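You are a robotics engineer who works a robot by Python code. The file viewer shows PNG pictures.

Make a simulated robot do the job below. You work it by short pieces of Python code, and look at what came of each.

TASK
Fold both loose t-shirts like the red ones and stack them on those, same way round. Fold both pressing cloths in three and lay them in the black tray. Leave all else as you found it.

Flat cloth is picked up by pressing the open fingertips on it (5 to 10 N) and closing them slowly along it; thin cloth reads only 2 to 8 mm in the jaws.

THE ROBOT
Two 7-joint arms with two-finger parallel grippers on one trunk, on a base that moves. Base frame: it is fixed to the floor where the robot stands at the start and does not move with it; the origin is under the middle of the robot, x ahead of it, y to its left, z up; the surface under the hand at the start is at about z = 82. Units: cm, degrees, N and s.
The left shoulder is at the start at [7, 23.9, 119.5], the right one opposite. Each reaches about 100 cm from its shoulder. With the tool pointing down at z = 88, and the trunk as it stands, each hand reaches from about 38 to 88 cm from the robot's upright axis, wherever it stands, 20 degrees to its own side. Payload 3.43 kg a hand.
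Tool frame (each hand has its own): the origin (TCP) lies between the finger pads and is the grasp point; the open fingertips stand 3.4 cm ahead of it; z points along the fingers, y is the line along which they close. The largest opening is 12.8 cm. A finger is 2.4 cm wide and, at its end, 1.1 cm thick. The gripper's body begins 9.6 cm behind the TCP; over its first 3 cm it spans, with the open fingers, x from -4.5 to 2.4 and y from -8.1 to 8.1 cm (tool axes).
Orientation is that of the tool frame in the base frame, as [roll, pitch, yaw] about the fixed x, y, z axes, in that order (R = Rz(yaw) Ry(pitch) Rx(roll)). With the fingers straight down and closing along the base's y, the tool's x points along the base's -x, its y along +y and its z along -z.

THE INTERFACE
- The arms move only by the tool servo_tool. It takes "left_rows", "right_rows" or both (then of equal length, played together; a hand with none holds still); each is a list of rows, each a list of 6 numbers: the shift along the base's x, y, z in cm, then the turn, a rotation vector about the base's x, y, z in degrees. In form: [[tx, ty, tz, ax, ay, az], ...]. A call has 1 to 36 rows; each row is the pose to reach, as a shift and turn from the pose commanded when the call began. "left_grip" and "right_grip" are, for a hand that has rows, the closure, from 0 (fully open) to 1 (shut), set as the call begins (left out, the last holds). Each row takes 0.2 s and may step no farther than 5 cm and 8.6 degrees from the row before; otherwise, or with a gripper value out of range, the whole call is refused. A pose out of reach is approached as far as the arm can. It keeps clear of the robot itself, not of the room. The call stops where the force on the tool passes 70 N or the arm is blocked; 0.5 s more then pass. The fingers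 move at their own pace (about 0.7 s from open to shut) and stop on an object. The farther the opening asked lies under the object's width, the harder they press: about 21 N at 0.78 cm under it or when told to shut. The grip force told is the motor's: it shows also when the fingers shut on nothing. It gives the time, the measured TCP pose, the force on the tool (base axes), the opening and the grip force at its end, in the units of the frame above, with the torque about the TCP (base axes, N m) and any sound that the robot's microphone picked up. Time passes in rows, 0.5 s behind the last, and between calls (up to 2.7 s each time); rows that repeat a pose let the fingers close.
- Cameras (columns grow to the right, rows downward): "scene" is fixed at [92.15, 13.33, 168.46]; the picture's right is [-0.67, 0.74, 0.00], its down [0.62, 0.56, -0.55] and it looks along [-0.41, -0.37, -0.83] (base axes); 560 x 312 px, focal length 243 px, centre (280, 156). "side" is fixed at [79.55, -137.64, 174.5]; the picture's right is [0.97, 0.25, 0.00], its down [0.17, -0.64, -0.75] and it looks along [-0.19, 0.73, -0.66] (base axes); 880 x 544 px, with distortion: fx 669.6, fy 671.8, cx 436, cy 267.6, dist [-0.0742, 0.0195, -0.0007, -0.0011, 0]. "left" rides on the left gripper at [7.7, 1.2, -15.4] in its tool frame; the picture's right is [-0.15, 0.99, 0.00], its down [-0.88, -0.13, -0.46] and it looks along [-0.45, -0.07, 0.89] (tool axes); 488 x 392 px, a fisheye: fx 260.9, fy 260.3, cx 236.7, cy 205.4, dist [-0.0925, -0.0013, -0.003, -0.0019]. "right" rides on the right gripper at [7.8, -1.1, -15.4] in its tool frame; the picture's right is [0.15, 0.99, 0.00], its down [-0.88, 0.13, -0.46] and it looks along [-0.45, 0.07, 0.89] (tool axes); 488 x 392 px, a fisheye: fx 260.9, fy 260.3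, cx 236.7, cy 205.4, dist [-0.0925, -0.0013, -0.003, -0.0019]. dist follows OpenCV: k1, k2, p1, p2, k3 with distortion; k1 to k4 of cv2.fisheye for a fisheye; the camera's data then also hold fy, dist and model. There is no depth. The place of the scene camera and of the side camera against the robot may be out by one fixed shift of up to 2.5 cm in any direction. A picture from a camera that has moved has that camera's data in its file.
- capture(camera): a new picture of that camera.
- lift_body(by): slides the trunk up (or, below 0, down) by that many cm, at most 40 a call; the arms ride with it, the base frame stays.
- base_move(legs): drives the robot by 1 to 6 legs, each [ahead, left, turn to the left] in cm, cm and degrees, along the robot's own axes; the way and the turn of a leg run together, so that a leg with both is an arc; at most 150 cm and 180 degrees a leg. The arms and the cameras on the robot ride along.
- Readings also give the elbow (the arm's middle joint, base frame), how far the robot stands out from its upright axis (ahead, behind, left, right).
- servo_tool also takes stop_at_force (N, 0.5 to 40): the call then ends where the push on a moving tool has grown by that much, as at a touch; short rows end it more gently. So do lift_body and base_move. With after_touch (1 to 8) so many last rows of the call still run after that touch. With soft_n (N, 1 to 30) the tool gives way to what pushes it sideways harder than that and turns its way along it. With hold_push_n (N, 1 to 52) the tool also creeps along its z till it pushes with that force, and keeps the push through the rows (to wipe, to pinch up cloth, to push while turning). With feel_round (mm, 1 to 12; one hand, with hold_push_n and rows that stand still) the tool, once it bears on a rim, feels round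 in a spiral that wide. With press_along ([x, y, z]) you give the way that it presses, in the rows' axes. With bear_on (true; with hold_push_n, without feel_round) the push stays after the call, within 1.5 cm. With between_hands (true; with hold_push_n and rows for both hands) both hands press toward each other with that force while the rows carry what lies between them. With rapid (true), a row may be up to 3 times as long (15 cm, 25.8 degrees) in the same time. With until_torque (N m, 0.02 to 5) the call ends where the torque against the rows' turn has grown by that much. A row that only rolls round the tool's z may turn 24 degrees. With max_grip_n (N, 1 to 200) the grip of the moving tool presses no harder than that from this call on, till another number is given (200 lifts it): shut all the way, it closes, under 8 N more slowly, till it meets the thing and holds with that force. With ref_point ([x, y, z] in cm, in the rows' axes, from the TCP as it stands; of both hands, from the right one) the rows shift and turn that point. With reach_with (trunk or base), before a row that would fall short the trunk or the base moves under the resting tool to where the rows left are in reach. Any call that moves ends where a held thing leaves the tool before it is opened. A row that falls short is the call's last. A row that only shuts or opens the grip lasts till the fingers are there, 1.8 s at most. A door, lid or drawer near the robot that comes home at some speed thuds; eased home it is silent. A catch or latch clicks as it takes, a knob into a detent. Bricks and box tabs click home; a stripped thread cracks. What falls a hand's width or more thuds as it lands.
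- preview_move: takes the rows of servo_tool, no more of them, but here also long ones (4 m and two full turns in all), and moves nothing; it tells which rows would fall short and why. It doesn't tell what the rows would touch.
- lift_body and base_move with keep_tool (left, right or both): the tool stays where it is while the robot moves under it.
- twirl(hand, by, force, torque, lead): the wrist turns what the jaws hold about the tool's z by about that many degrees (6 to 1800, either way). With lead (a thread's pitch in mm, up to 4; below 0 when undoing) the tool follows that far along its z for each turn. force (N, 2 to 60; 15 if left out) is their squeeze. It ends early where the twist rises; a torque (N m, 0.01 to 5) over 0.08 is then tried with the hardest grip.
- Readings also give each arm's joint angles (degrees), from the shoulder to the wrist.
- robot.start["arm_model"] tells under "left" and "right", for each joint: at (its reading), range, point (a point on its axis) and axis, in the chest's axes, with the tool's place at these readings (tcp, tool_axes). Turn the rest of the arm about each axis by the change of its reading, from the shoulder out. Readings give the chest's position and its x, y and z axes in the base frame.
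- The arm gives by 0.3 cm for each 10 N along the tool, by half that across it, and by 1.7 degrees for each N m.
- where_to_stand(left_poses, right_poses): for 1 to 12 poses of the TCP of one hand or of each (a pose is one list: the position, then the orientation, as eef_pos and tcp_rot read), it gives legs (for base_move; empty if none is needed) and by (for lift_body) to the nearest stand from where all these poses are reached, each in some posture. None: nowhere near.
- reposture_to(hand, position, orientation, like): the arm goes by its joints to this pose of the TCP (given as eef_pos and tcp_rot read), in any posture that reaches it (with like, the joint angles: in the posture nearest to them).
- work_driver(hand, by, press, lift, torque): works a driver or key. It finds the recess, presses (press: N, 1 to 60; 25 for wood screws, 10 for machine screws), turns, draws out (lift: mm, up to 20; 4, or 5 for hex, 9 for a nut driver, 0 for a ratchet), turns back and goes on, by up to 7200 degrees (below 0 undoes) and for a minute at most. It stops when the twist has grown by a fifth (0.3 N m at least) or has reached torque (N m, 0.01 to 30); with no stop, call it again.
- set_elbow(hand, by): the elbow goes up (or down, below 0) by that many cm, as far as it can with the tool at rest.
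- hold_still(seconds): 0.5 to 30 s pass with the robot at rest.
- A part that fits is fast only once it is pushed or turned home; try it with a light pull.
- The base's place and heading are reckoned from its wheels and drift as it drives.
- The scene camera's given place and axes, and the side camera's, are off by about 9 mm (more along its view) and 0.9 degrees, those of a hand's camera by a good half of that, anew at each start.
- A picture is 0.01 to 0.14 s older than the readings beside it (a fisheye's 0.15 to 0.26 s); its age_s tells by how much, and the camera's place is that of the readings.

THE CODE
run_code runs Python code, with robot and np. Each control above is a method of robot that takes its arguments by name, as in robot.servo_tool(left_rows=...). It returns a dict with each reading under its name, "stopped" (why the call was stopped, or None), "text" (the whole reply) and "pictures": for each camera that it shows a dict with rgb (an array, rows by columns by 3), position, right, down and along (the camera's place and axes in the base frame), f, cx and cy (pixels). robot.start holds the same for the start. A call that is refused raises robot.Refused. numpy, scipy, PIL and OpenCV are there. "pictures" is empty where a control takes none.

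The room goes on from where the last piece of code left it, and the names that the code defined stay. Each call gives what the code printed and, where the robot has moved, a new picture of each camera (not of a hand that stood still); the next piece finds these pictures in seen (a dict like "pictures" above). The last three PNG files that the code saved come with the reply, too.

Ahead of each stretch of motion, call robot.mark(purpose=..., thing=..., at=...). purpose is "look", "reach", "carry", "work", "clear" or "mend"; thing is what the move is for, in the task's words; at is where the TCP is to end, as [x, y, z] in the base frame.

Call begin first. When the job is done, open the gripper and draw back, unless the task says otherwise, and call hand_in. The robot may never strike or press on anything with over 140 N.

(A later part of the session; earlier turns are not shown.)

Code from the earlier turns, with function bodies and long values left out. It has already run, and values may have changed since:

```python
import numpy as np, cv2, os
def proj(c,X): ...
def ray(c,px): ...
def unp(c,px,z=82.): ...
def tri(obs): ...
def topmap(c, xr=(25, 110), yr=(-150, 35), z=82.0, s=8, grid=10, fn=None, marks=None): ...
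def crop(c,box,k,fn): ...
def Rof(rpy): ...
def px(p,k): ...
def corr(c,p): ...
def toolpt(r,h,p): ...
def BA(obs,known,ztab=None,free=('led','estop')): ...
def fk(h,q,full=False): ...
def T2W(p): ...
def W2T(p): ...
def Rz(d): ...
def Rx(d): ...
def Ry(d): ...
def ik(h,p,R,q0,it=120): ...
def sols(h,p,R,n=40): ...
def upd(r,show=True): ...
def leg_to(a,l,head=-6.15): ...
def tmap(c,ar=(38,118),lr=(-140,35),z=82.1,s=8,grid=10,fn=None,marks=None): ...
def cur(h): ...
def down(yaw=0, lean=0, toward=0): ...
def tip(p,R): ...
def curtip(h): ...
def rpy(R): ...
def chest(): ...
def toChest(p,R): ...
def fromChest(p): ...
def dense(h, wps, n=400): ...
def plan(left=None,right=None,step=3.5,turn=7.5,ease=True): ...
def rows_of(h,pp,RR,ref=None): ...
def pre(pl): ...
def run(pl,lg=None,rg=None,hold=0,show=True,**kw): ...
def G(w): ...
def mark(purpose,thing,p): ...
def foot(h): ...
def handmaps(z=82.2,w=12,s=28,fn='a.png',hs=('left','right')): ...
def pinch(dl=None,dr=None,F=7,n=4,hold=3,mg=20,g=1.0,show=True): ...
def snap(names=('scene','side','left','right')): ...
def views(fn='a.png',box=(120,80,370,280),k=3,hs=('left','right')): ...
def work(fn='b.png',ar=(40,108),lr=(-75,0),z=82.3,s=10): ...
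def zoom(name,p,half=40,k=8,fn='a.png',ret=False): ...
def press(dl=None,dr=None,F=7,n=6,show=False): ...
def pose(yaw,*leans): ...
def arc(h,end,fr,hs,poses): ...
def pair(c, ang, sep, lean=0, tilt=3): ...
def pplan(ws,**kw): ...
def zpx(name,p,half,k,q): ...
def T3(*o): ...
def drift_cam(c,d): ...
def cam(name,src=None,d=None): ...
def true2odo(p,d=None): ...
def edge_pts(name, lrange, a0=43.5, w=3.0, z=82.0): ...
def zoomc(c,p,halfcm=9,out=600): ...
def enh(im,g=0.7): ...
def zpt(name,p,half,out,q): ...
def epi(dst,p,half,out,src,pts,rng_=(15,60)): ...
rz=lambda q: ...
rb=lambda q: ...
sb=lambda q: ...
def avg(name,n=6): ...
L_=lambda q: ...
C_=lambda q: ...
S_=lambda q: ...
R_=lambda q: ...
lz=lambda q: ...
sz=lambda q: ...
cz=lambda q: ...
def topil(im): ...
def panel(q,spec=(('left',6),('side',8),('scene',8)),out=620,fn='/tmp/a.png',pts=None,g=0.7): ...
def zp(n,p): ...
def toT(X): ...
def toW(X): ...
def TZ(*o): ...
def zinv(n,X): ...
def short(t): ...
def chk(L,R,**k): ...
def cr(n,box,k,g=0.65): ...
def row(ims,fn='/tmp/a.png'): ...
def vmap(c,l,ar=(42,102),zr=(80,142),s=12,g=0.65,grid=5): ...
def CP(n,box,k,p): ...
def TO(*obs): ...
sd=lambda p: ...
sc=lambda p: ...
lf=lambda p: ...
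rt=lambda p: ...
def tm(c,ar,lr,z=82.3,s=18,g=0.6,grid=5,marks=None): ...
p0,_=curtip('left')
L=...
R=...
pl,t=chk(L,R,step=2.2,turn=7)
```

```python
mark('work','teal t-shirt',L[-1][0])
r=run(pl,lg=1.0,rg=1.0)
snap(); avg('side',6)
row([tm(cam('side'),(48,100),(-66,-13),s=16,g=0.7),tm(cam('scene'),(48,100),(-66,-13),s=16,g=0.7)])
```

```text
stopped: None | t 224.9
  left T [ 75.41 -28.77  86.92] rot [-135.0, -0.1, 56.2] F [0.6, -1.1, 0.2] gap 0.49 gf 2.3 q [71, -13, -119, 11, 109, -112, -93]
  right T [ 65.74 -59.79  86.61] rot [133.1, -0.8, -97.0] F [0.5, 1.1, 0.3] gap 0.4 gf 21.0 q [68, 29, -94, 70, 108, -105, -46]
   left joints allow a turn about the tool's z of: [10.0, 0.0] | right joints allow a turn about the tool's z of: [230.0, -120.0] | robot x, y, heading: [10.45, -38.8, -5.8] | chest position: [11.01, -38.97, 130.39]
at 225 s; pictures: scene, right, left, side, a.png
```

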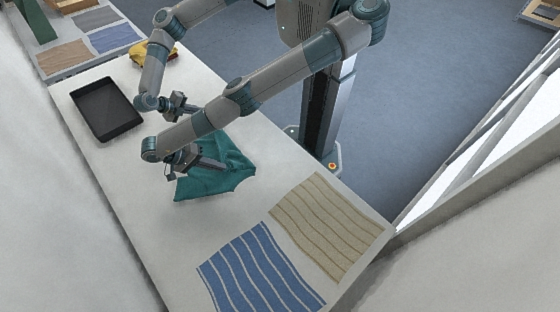

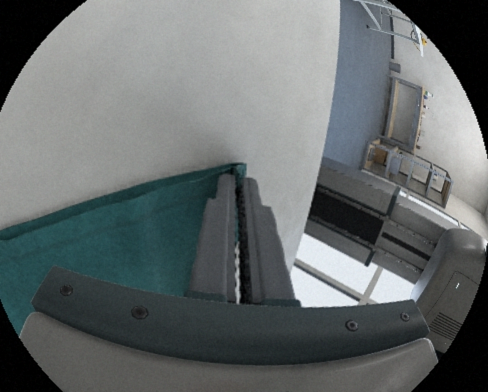

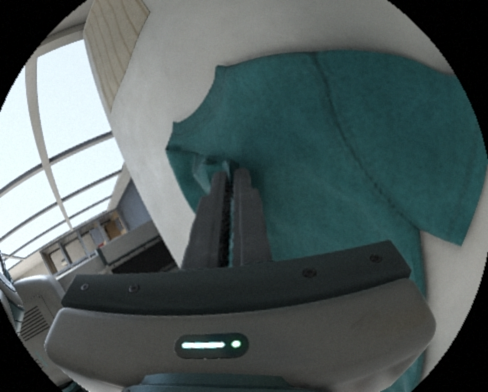

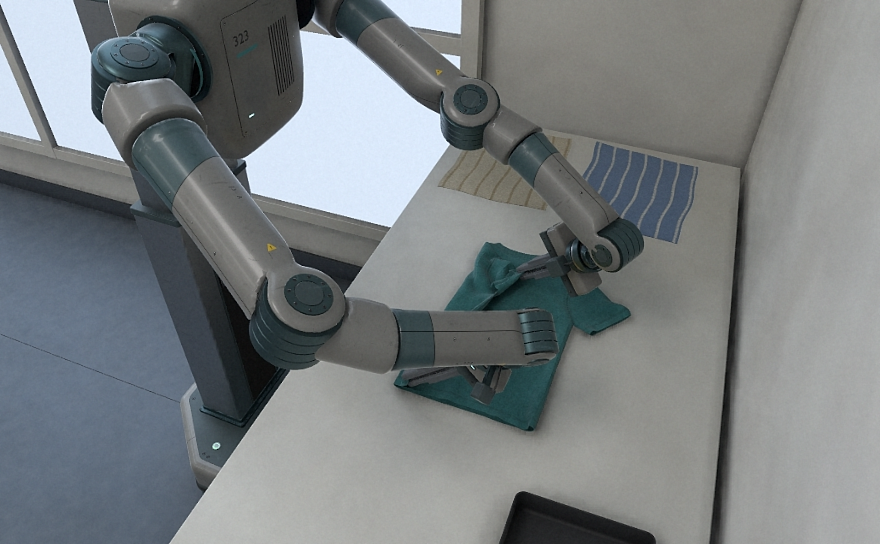

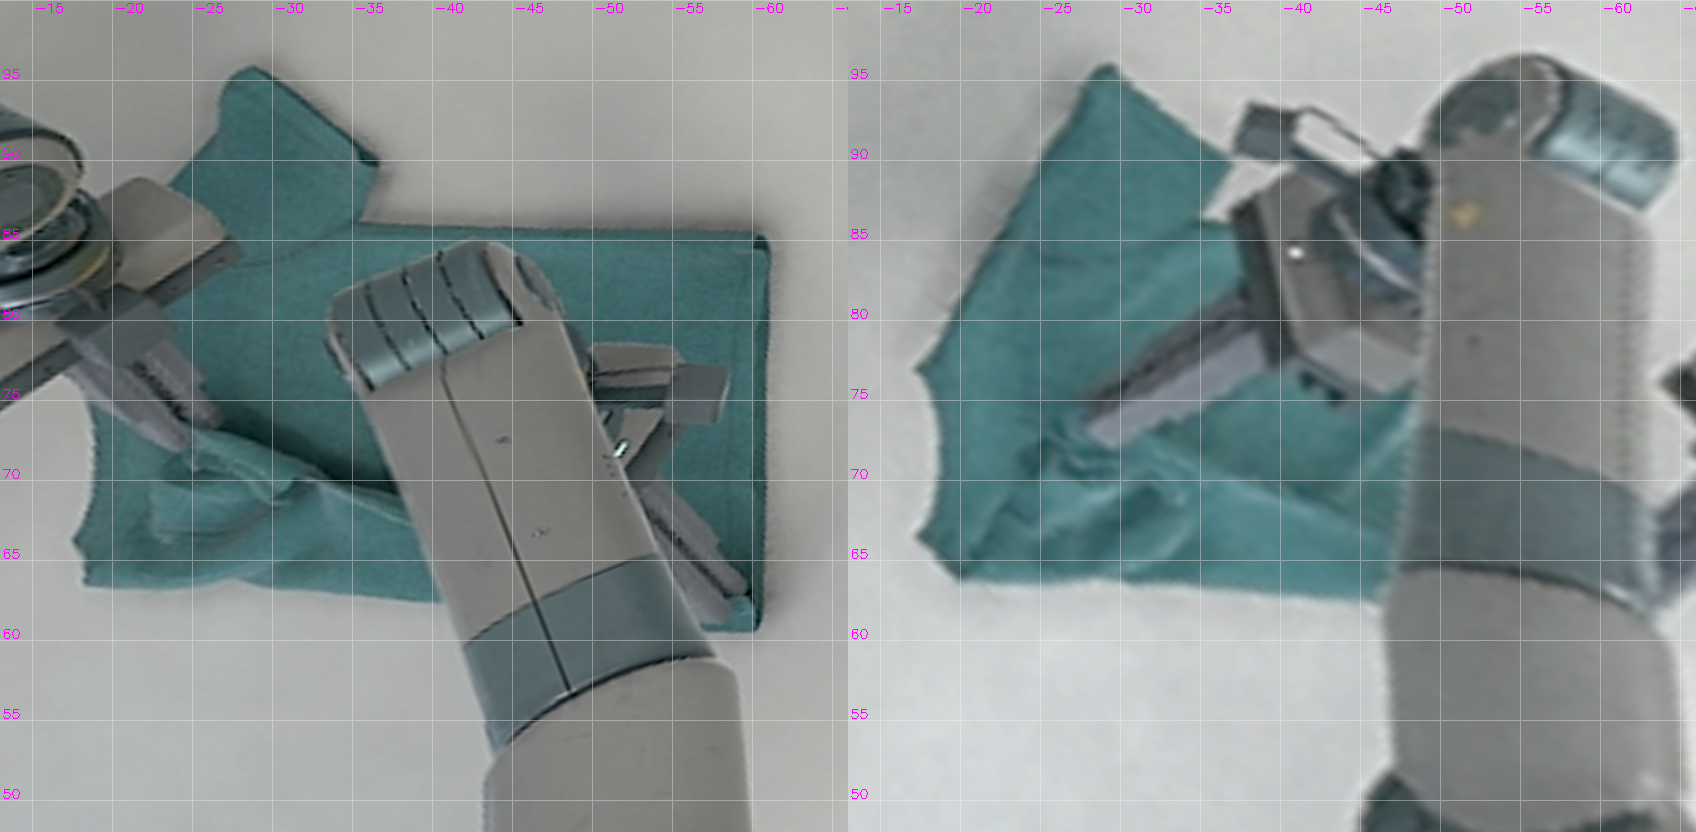

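```python
pl=plan(right=[((64.8,-59.8,84.3),pose(89,(47,0)))],step=0.9,turn=5); r=run(pl,show=False)
mark('clear','teal t-shirt',(78,-30.3,84.8))
L=[((75.0,-28.7,84.6),pose(-118,(35,-28))),((78.5,-30.5,84.7),pose(-119,(18,-28))),((84,-31.5,87.5),pose(-123,(5,-28))),((91.2,-32.0,86),pose(-127))]
R=[((66.8,-59.8,84.2),pose(89,(37,0))),((70.3,-59.8,84.3),pose(89,(20,0))),((76,-59.8,87),pose(89,(6,0))),((83.5,-59.8,86),pose(90))]
pl,t=chk(L,R,step=2.0,turn=7); print(t)
if t=='OK':
    r=run(pl,lg=G(2.8),rg=G(2.8))
snap(); avg('side',6)
row([tm(cam('side'),(52,100),(-66,-13),s=16,g=0.7),tm(cam('scene'),(52,100),(-66,-13),s=16,g=0.7)],'/tmp/b.png')
handmaps(z=82.3,w=12,s=28,fn='/tmp/a.png')
```

```text
OK
stopped: None | t 229.2
  left T [ 90.94 -31.84  89.45] rot [-179.9, 0.2, 46.8] F [-0.4, -0.5, -0.1] gap 2.79 gf 0.1 q [82, 4, -109, 44, 99, -71, -87]
  right T [ 83.59 -59.79  89.41] rot [179.7, -0.3, -96.4] F [0.2, 0.3, 0.7] gap 2.81 gf 0.0 q [76, 32, -92, 78, 80, -79, -43]
   left joints allow a turn about the tool's z of: [80.0, -260.0] | right joints allow a turn about the tool's z of: [220.0, -130.0] | robot x, y, heading: [10.45, -38.81, -5.8] | chest position: [11.06, -38.99, 130.36]
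at 229 s; pictures: scene, right, left, side, b.png, a.png
```

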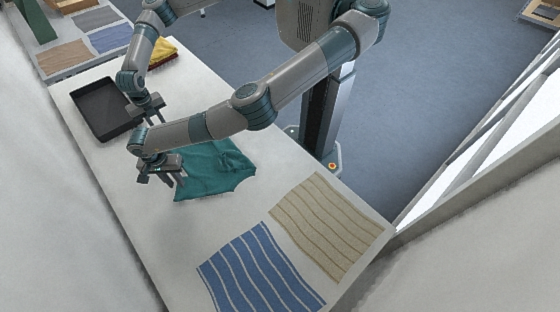

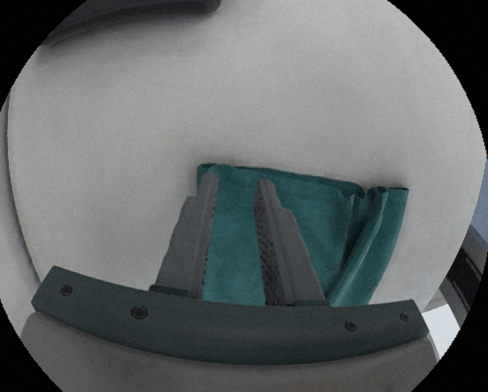

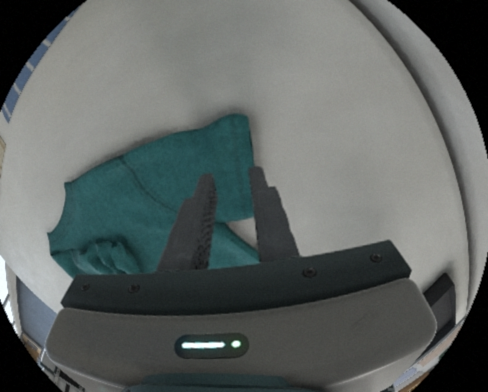

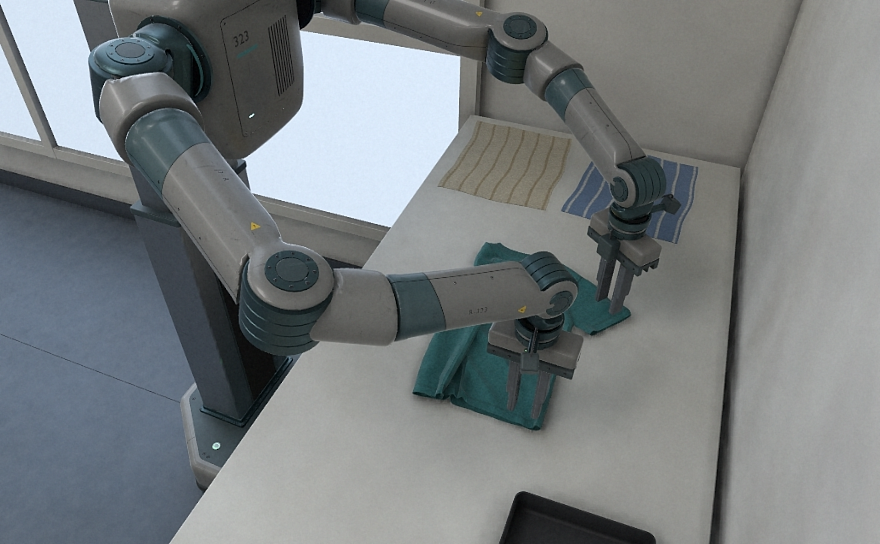

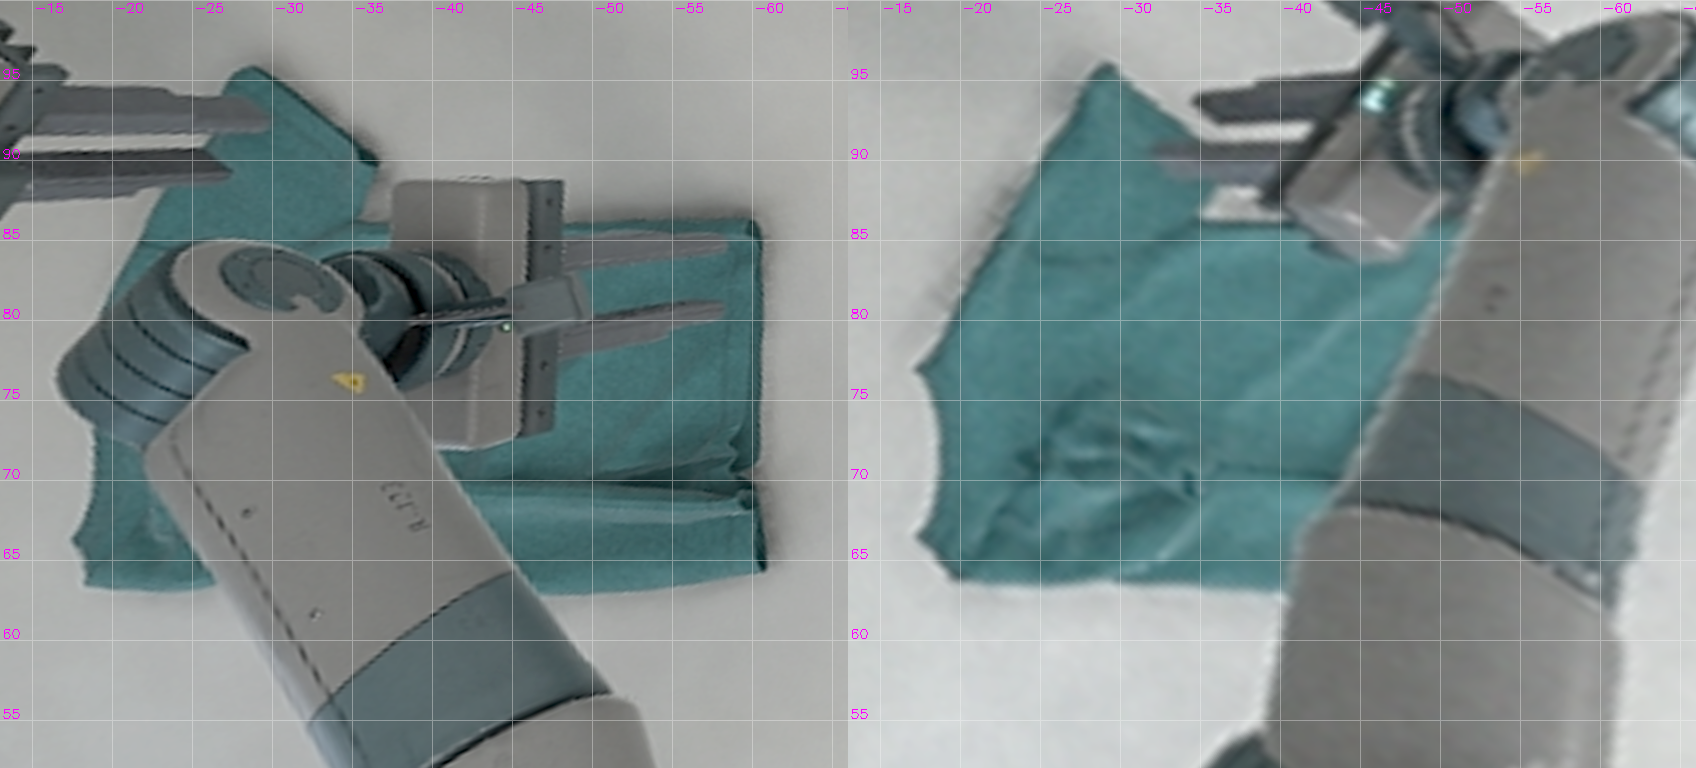

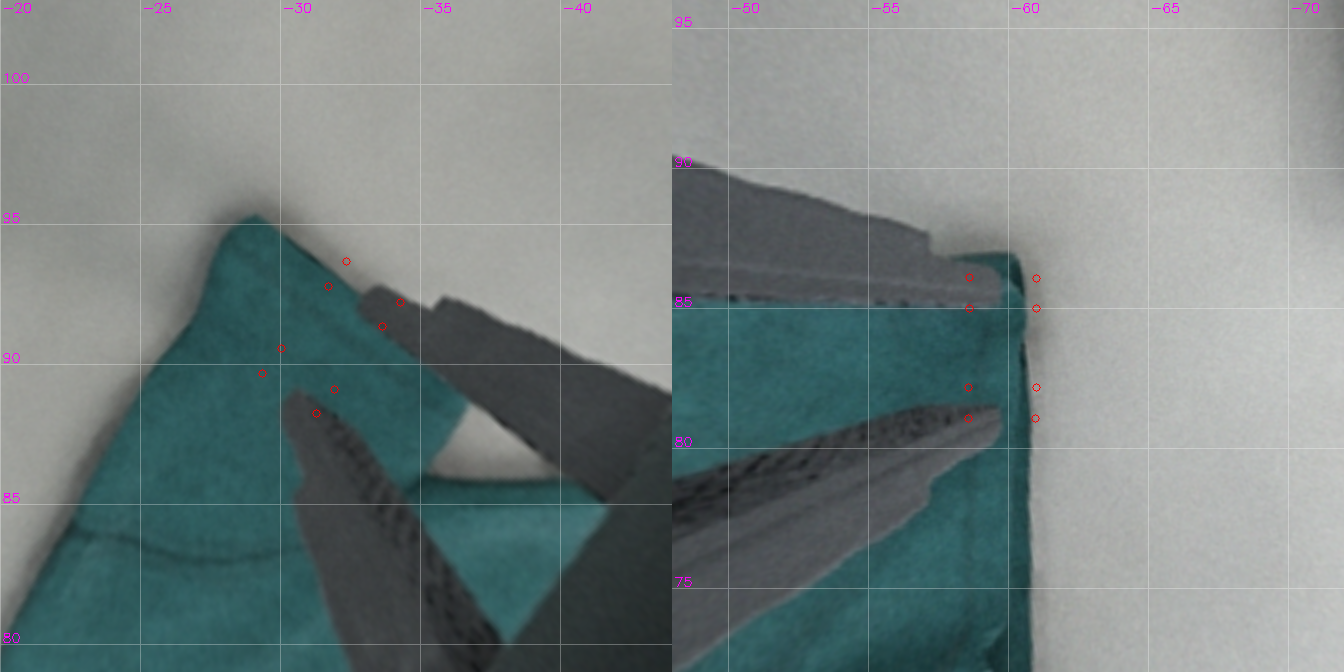

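```python
avg('scene',8); avg('left',4); avg('right',4)
row([cr('right',(180,140,430,320),4,0.55),cr('left',(40,170,200,290),5.5,0.55)])
row([cr('side',(400,320,560,440),6,0.6),cr('scene',(165,125,265,210),8.5,0.6)],'/tmp/b.png')
```

```text
at 229 s; pictures: a.png, b.png
```

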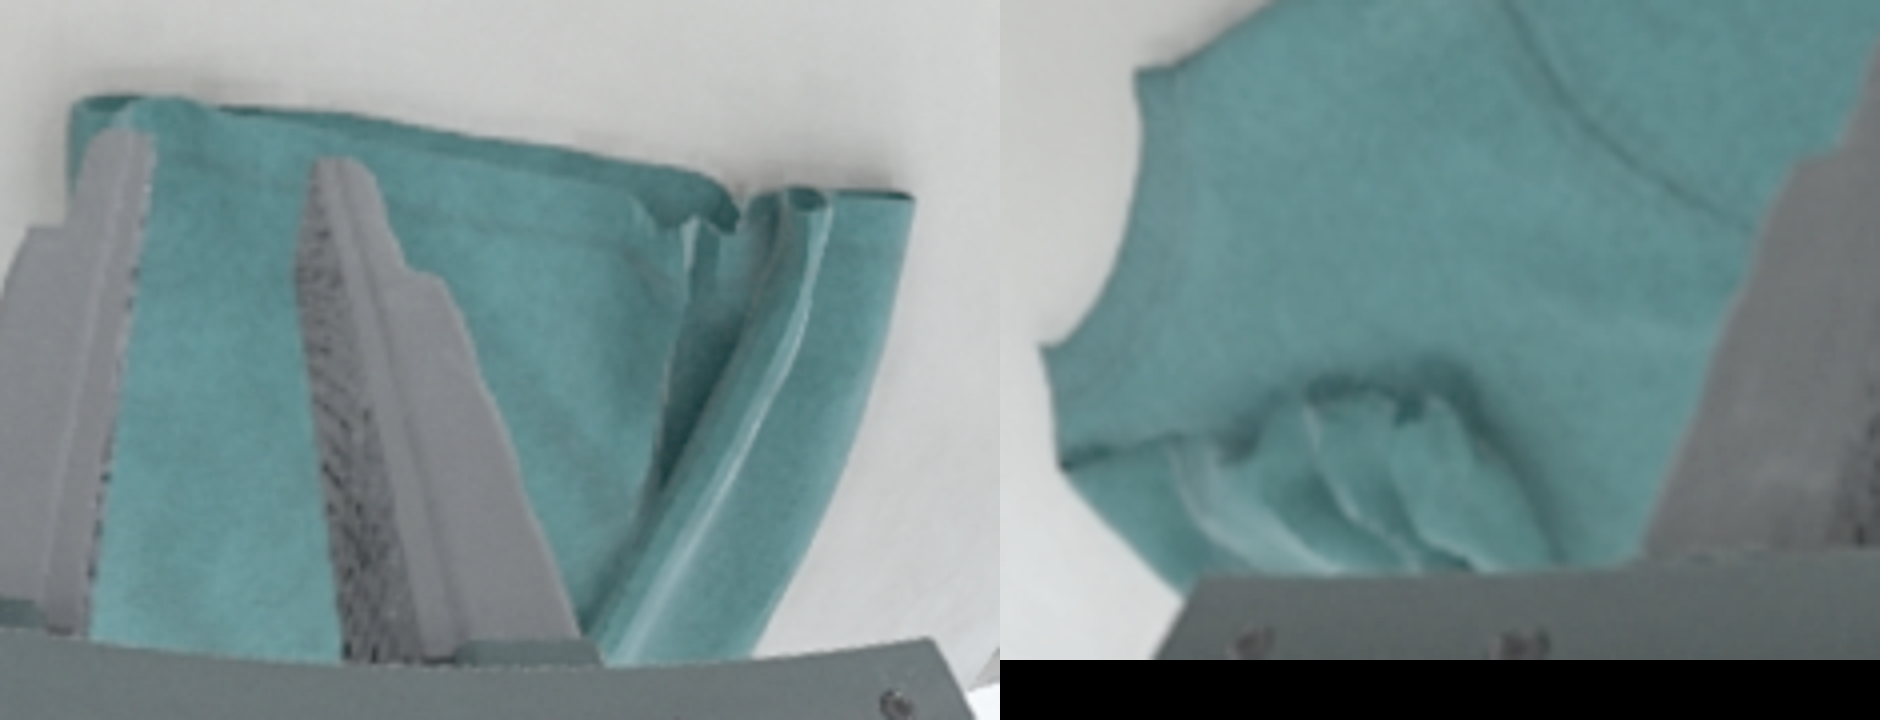

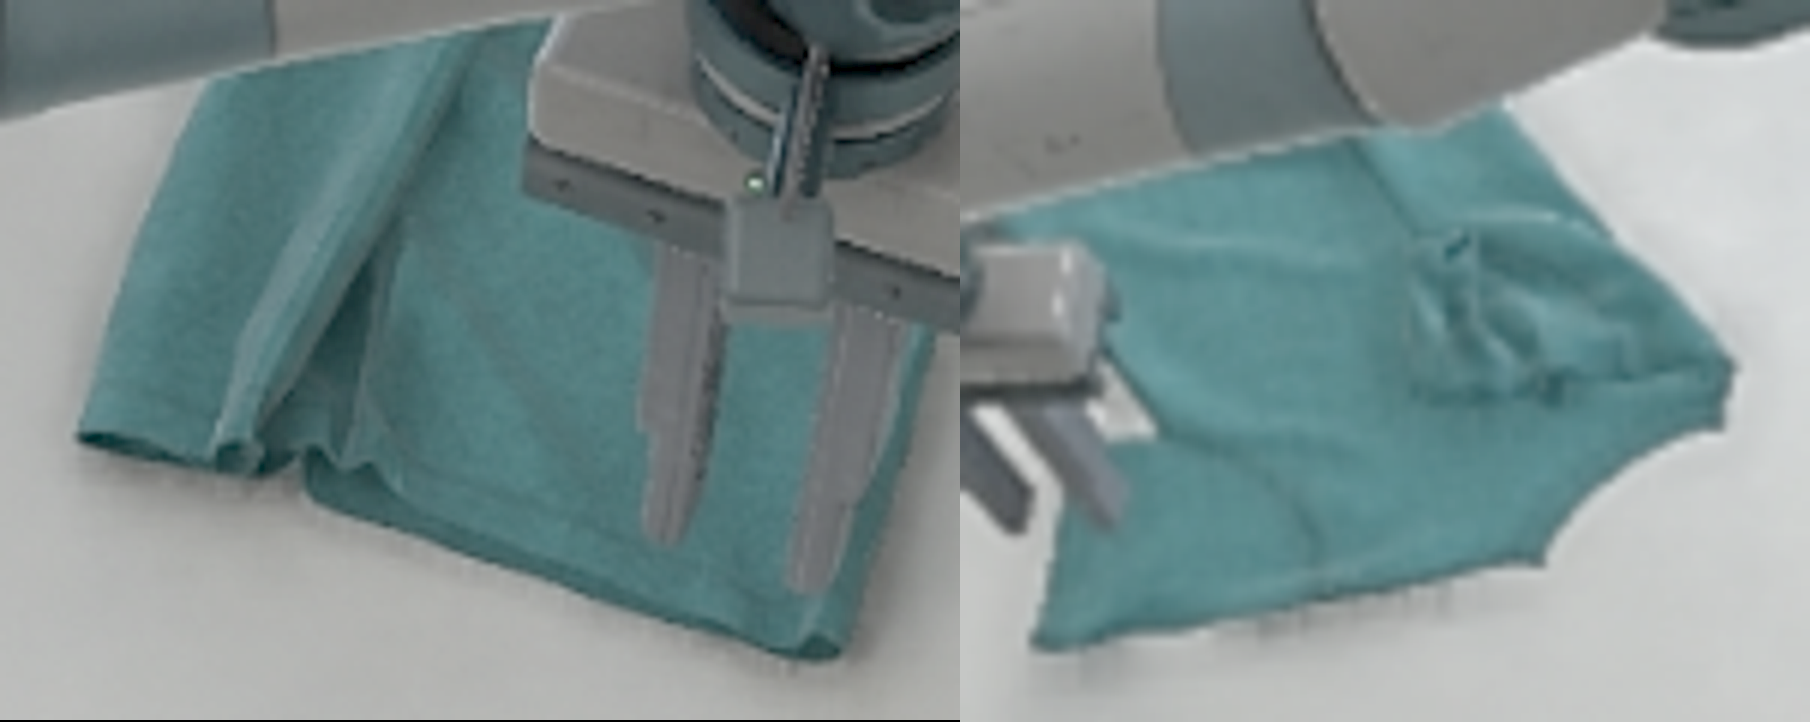

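```python
mark('mend','teal t-shirt',(70,-58.6,83))
L=[((83,-30,88),pose(-120)),((74,-28,87.5),pose(-112))]
R=[((77,-59.2,86.6),pose(90)),((70.0,-58.6,85.0),pose(90))]
pl,t=chk(L,R,step=3.0,turn=7); print(t)
if t=='OK':
    r=run(pl,lg=G(5),rg=G(7))
snap(); avg('side',6); avg('left',4)
row([tm(cam('left'),(58,84),(-42,-15),z=83,s=30,g=0.55),tm(cam('side'),(58,84),(-42,-15),z=83,s=30,g=0.55)],'/tmp/b.png')
handmaps(z=82.6,w=12,s=28,fn='/tmp/a.png')
```

```text
OK
stopped: None | t 231.2
  left T [ 73.93 -28.    91.02] rot [180.0, -0.3, 61.9] F [-0.1, 0.2, -0.2] gap 4.99 gf 0.0 q [92, 22, -117, 97, 88, -63, -37]
  right T [ 69.98 -58.62  88.43] rot [-179.9, 0.1, -96.3] F [0.2, 0.9, 0.0] gap 7.05 gf 0.0 q [72, 42, -94, 107, 72, -78, -22]
   left joints allow a turn about the tool's z of: [130.0, -210.0] | right joints allow a turn about the tool's z of: [200.0, -150.0] | robot x, y, heading: [10.45, -38.81, -5.8] | chest position: [10.97, -38.96, 130.4]
at 231 s; pictures: scene, right, left, side, b.png, a.png
```

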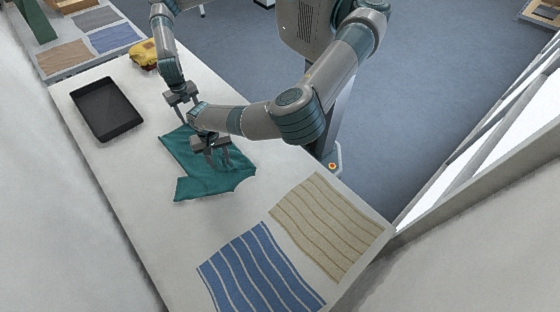

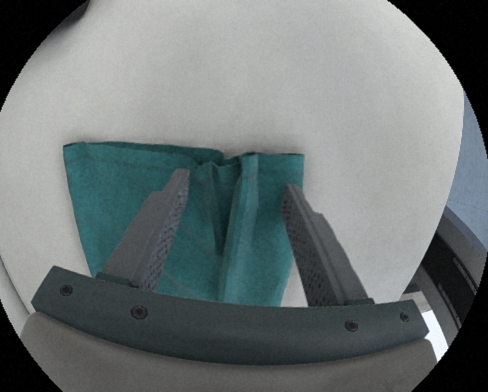

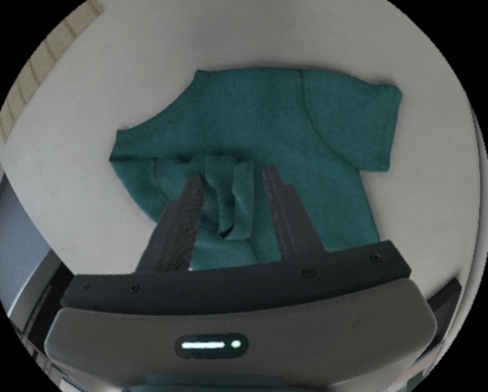

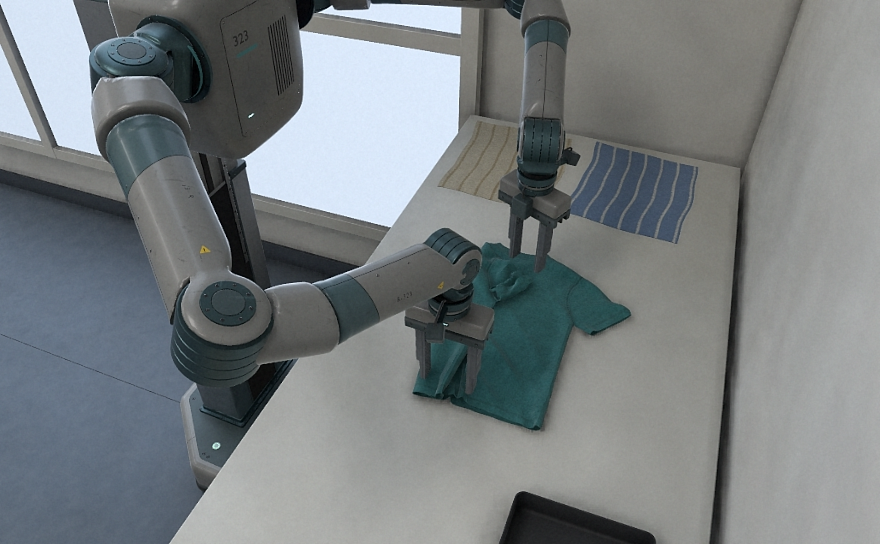

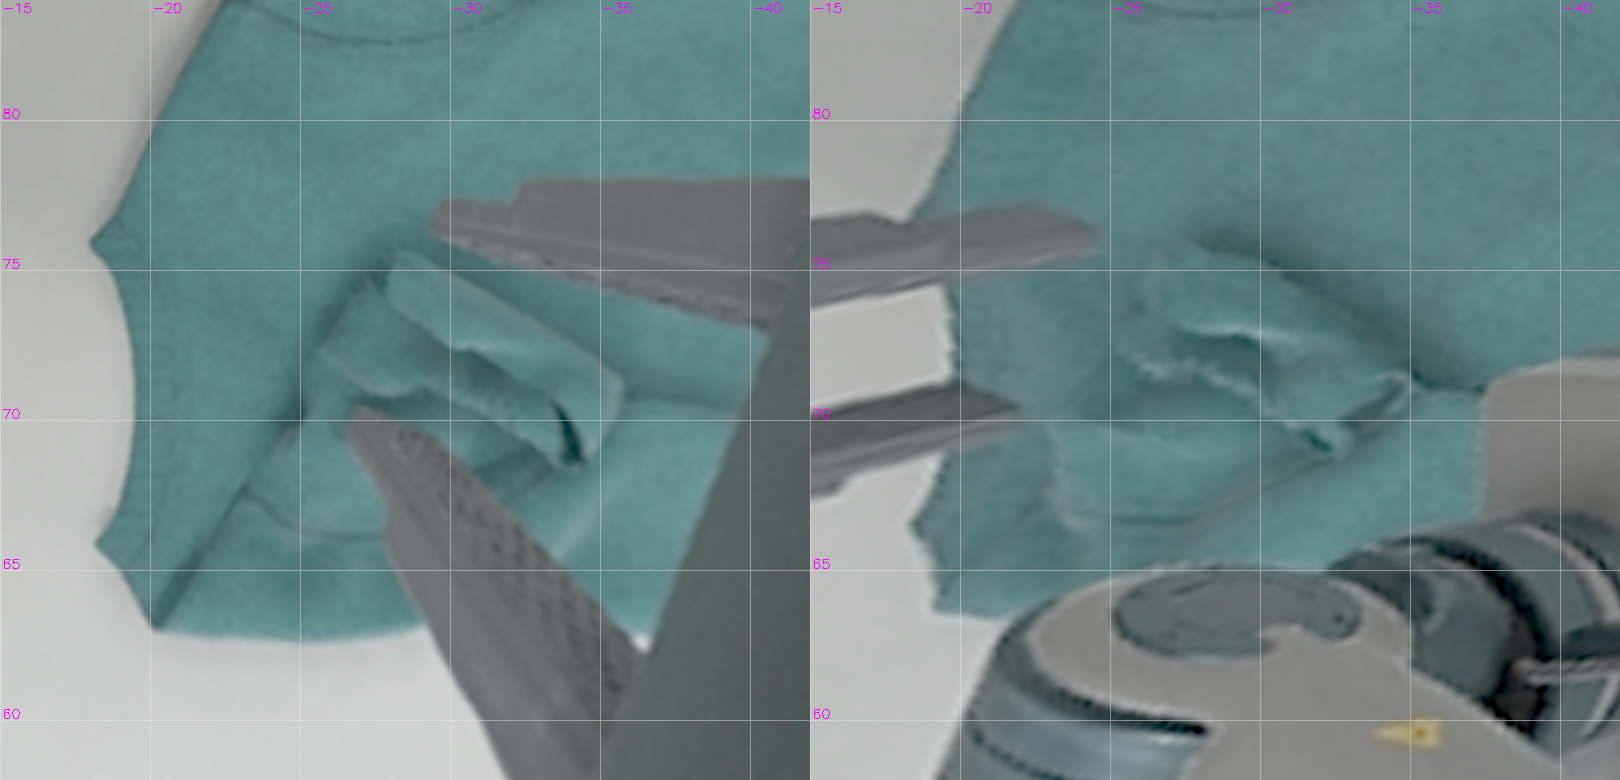

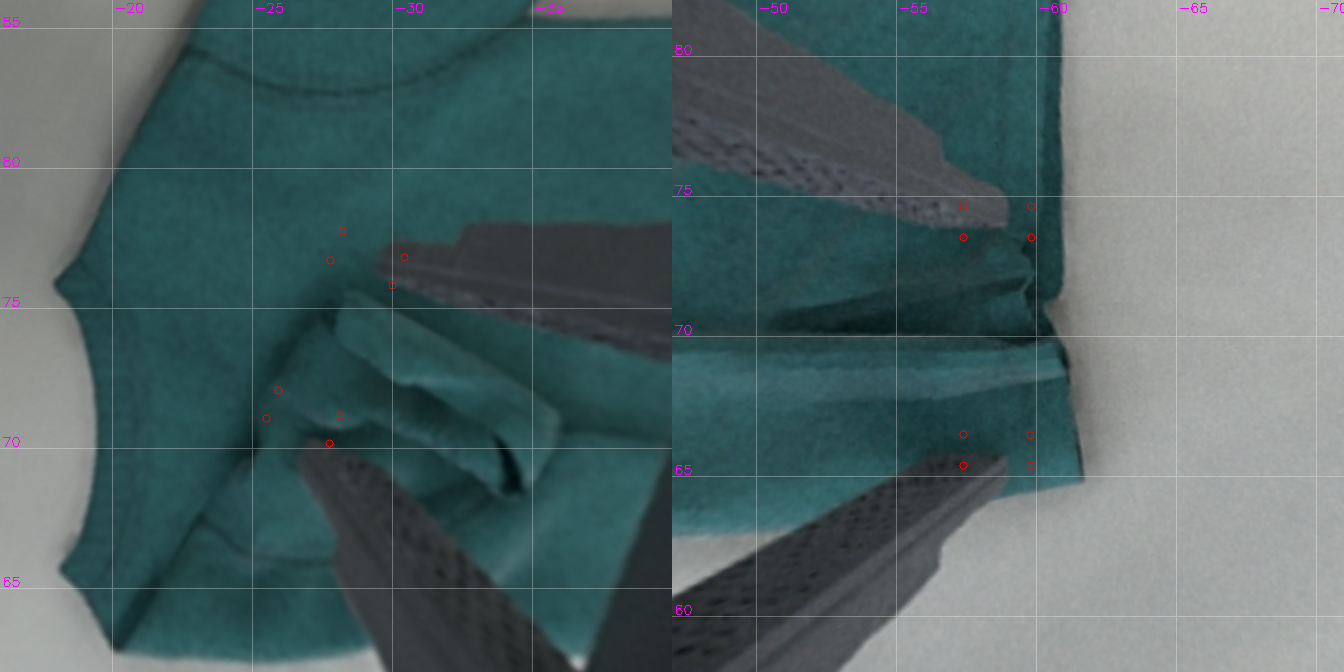

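```python
mark('mend','teal t-shirt',(70.2,-29.8,83))
pl,t=chk([((70.2,-29.8,83.9),pose(-120,(2.5,150)))],[((70.1,-59.0,83.4),pose(90,(1,0)))],step=1.8,turn=6); print(t)
r=run(pl,lg=G(5.2),show=False)
r=press((0,0,0),(0,0,0),F=4.5,n=8,show=True)
snap(); views('/tmp/a.png')
```

```text
OK
stopped: None | t 234.8
  left T [ 70.1  -29.72  86.18] rot [177.6, 0.3, 53.9] F [0.1, -0.1, 1.2] gap 5.19 gf 0.1 q [87, 21, -119, 101, 78, -59, -36]
  right T [ 70.13 -58.96  86.11] rot [179.0, 0.2, -96.0] F [0.0, -0.4, 3.9] gap 7.05 gf 0.1 q [70, 42, -95, 104, 72, -77, -25]
   left joints allow a turn about the tool's z of: [130.0, -240.0] | right joints allow a turn about the tool's z of: [220.0, -150.0] | robot x, y, heading: [10.45, -38.81, -5.8] | chest position: [10.92, -38.93, 130.4]
at 235 s; pictures: scene, right, left, side, a.png
```

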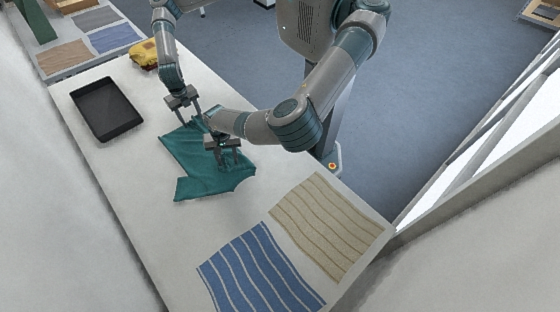

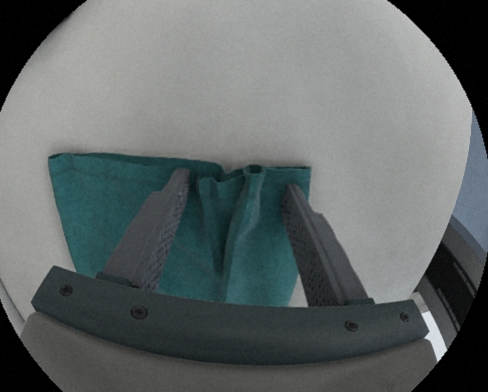

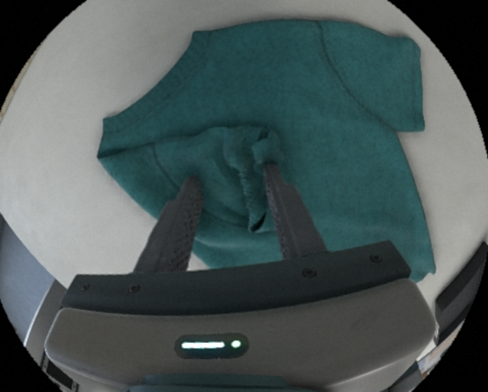

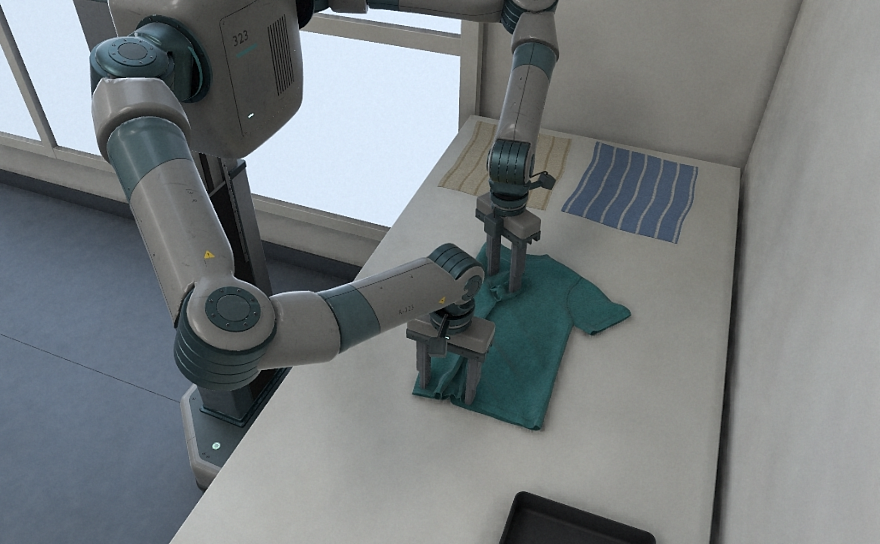

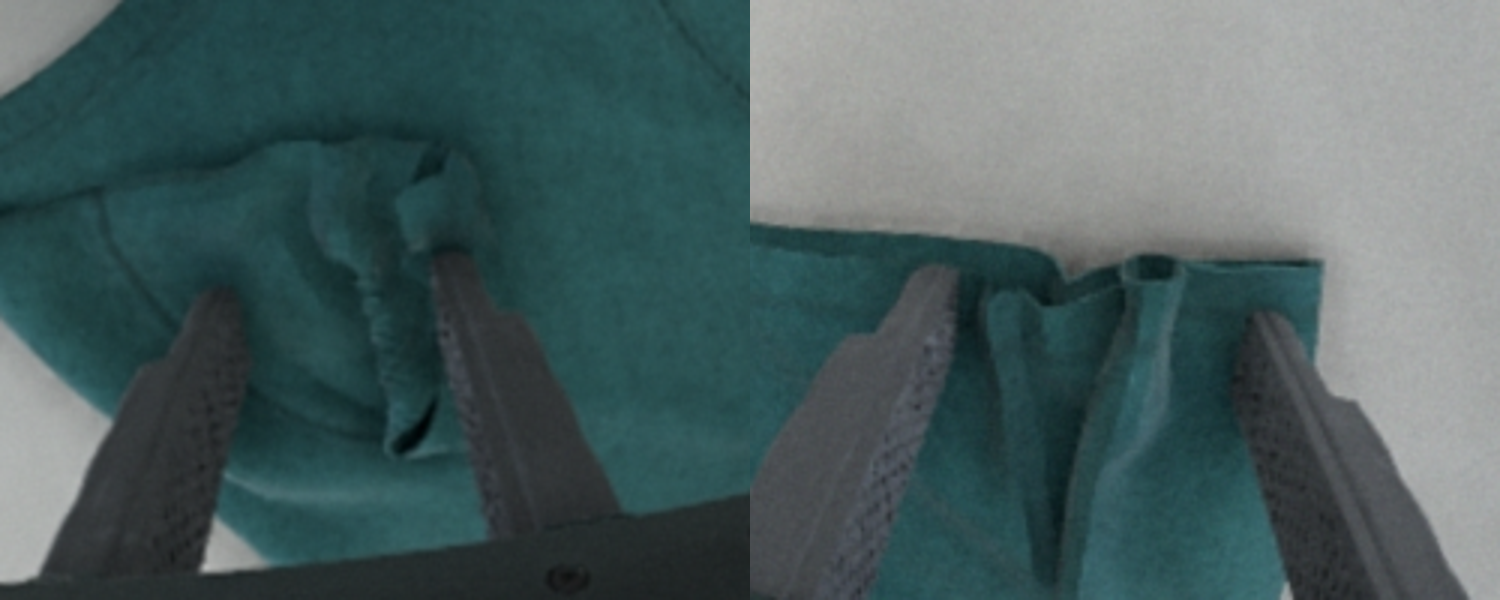

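```python
def wrow(d): 
    w=toW(np.array([d[0],d[1],0.]))-toW(np.zeros(3)); return [float(w[0]),float(w[1]),float(d[2]) if len(d)>2 else 0.,0,0,0]
dl=np.array([0.87,-0.5])*1.35; dr=np.array([-1.15,0])
r=upd(robot.servo_tool(left_rows=[wrow(dl*0.8),wrow(dl),wrow(dl)],right_rows=[wrow(dr*0.8),wrow(dr),wrow(dr)],left_grip=G(7.9),right_grip=G(9.3),hold_push_n=3))
snap(); views('/tmp/a.png',box=(80,80,400,280),k=2.5)
```

```text
stopped: None | t 235.8
  left T [ 71.26 -30.39  86.09] rot [177.8, 0.3, 53.9] F [-0.7, 0.6, 0.8] gap 7.9 gf 0.4 q [87, 20, -119, 98, 80, -59, -38]
  right T [ 69.   -58.94  86.08] rot [178.9, 0.2, -96.1] F [0.7, 0.2, 3.8] gap 9.31 gf 0.1 q [70, 42, -95, 106, 71, -77, -23]
   left joints allow a turn about the tool's z of: [130.0, -220.0] | right joints allow a turn about the tool's z of: [220.0, -150.0] | robot x, y, heading: [10.45, -38.81, -5.8] | chest position: [10.93, -38.92, 130.4]
Traceback (most recent call last):
  File "code103", line 6, in <module>
    snap(); views('/tmp/a.png',box=(80,80,400,280),k=2.5)
            ~~~~~^^^^^^^^^^^^^^^^^^^^^^^^^^^^^^^^^^^^^^^^
  File "code16", line 7, in views
    Image.fromarray(np.hstack([crop(NOW[h],box,k,None) for h in hs])).save(fn)
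                               ~~~~^^^^^^^^^^^^^^^^^^^
  File "code2", line 58, in crop
    im=Image.fromarray(c['rgb']).crop(box); im=im.resize((im.width*k,im.height*k),Image.BICUBIC);
                                               ~~~~~~~~~^^^^^^^^^^^^^^^^^^^^^^^^^^^^^^^^^^^^^^^^
TypeError: 'float' object cannot be interpreted as an integer
at 236 s; pictures: scene, right, left, side
```

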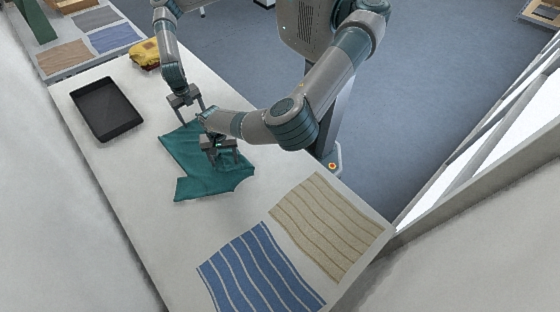

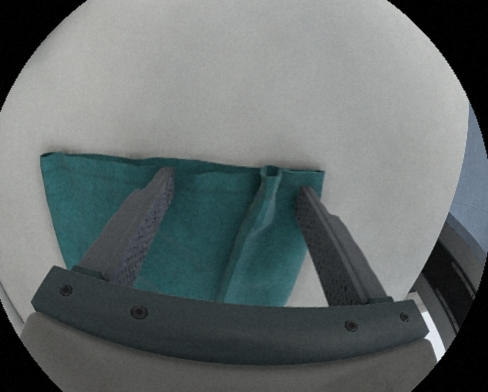

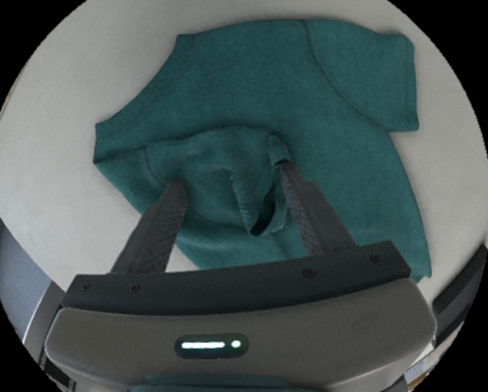

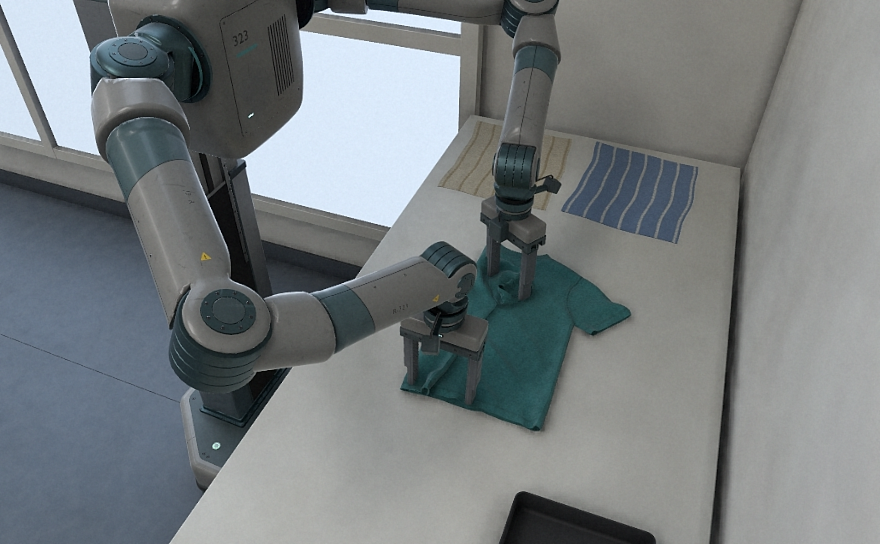

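```python
row([cr('left',(80,10,430,280),3,0.5),cr('right',(30,130,340,300),2.5,0.55)])
avg('side',6)
row([tm(cam('side'),(55,100),(-66,-13),s=18,g=0.65)],'/tmp/b.png')
```

```text
at 236 s; pictures: a.png, b.png
```

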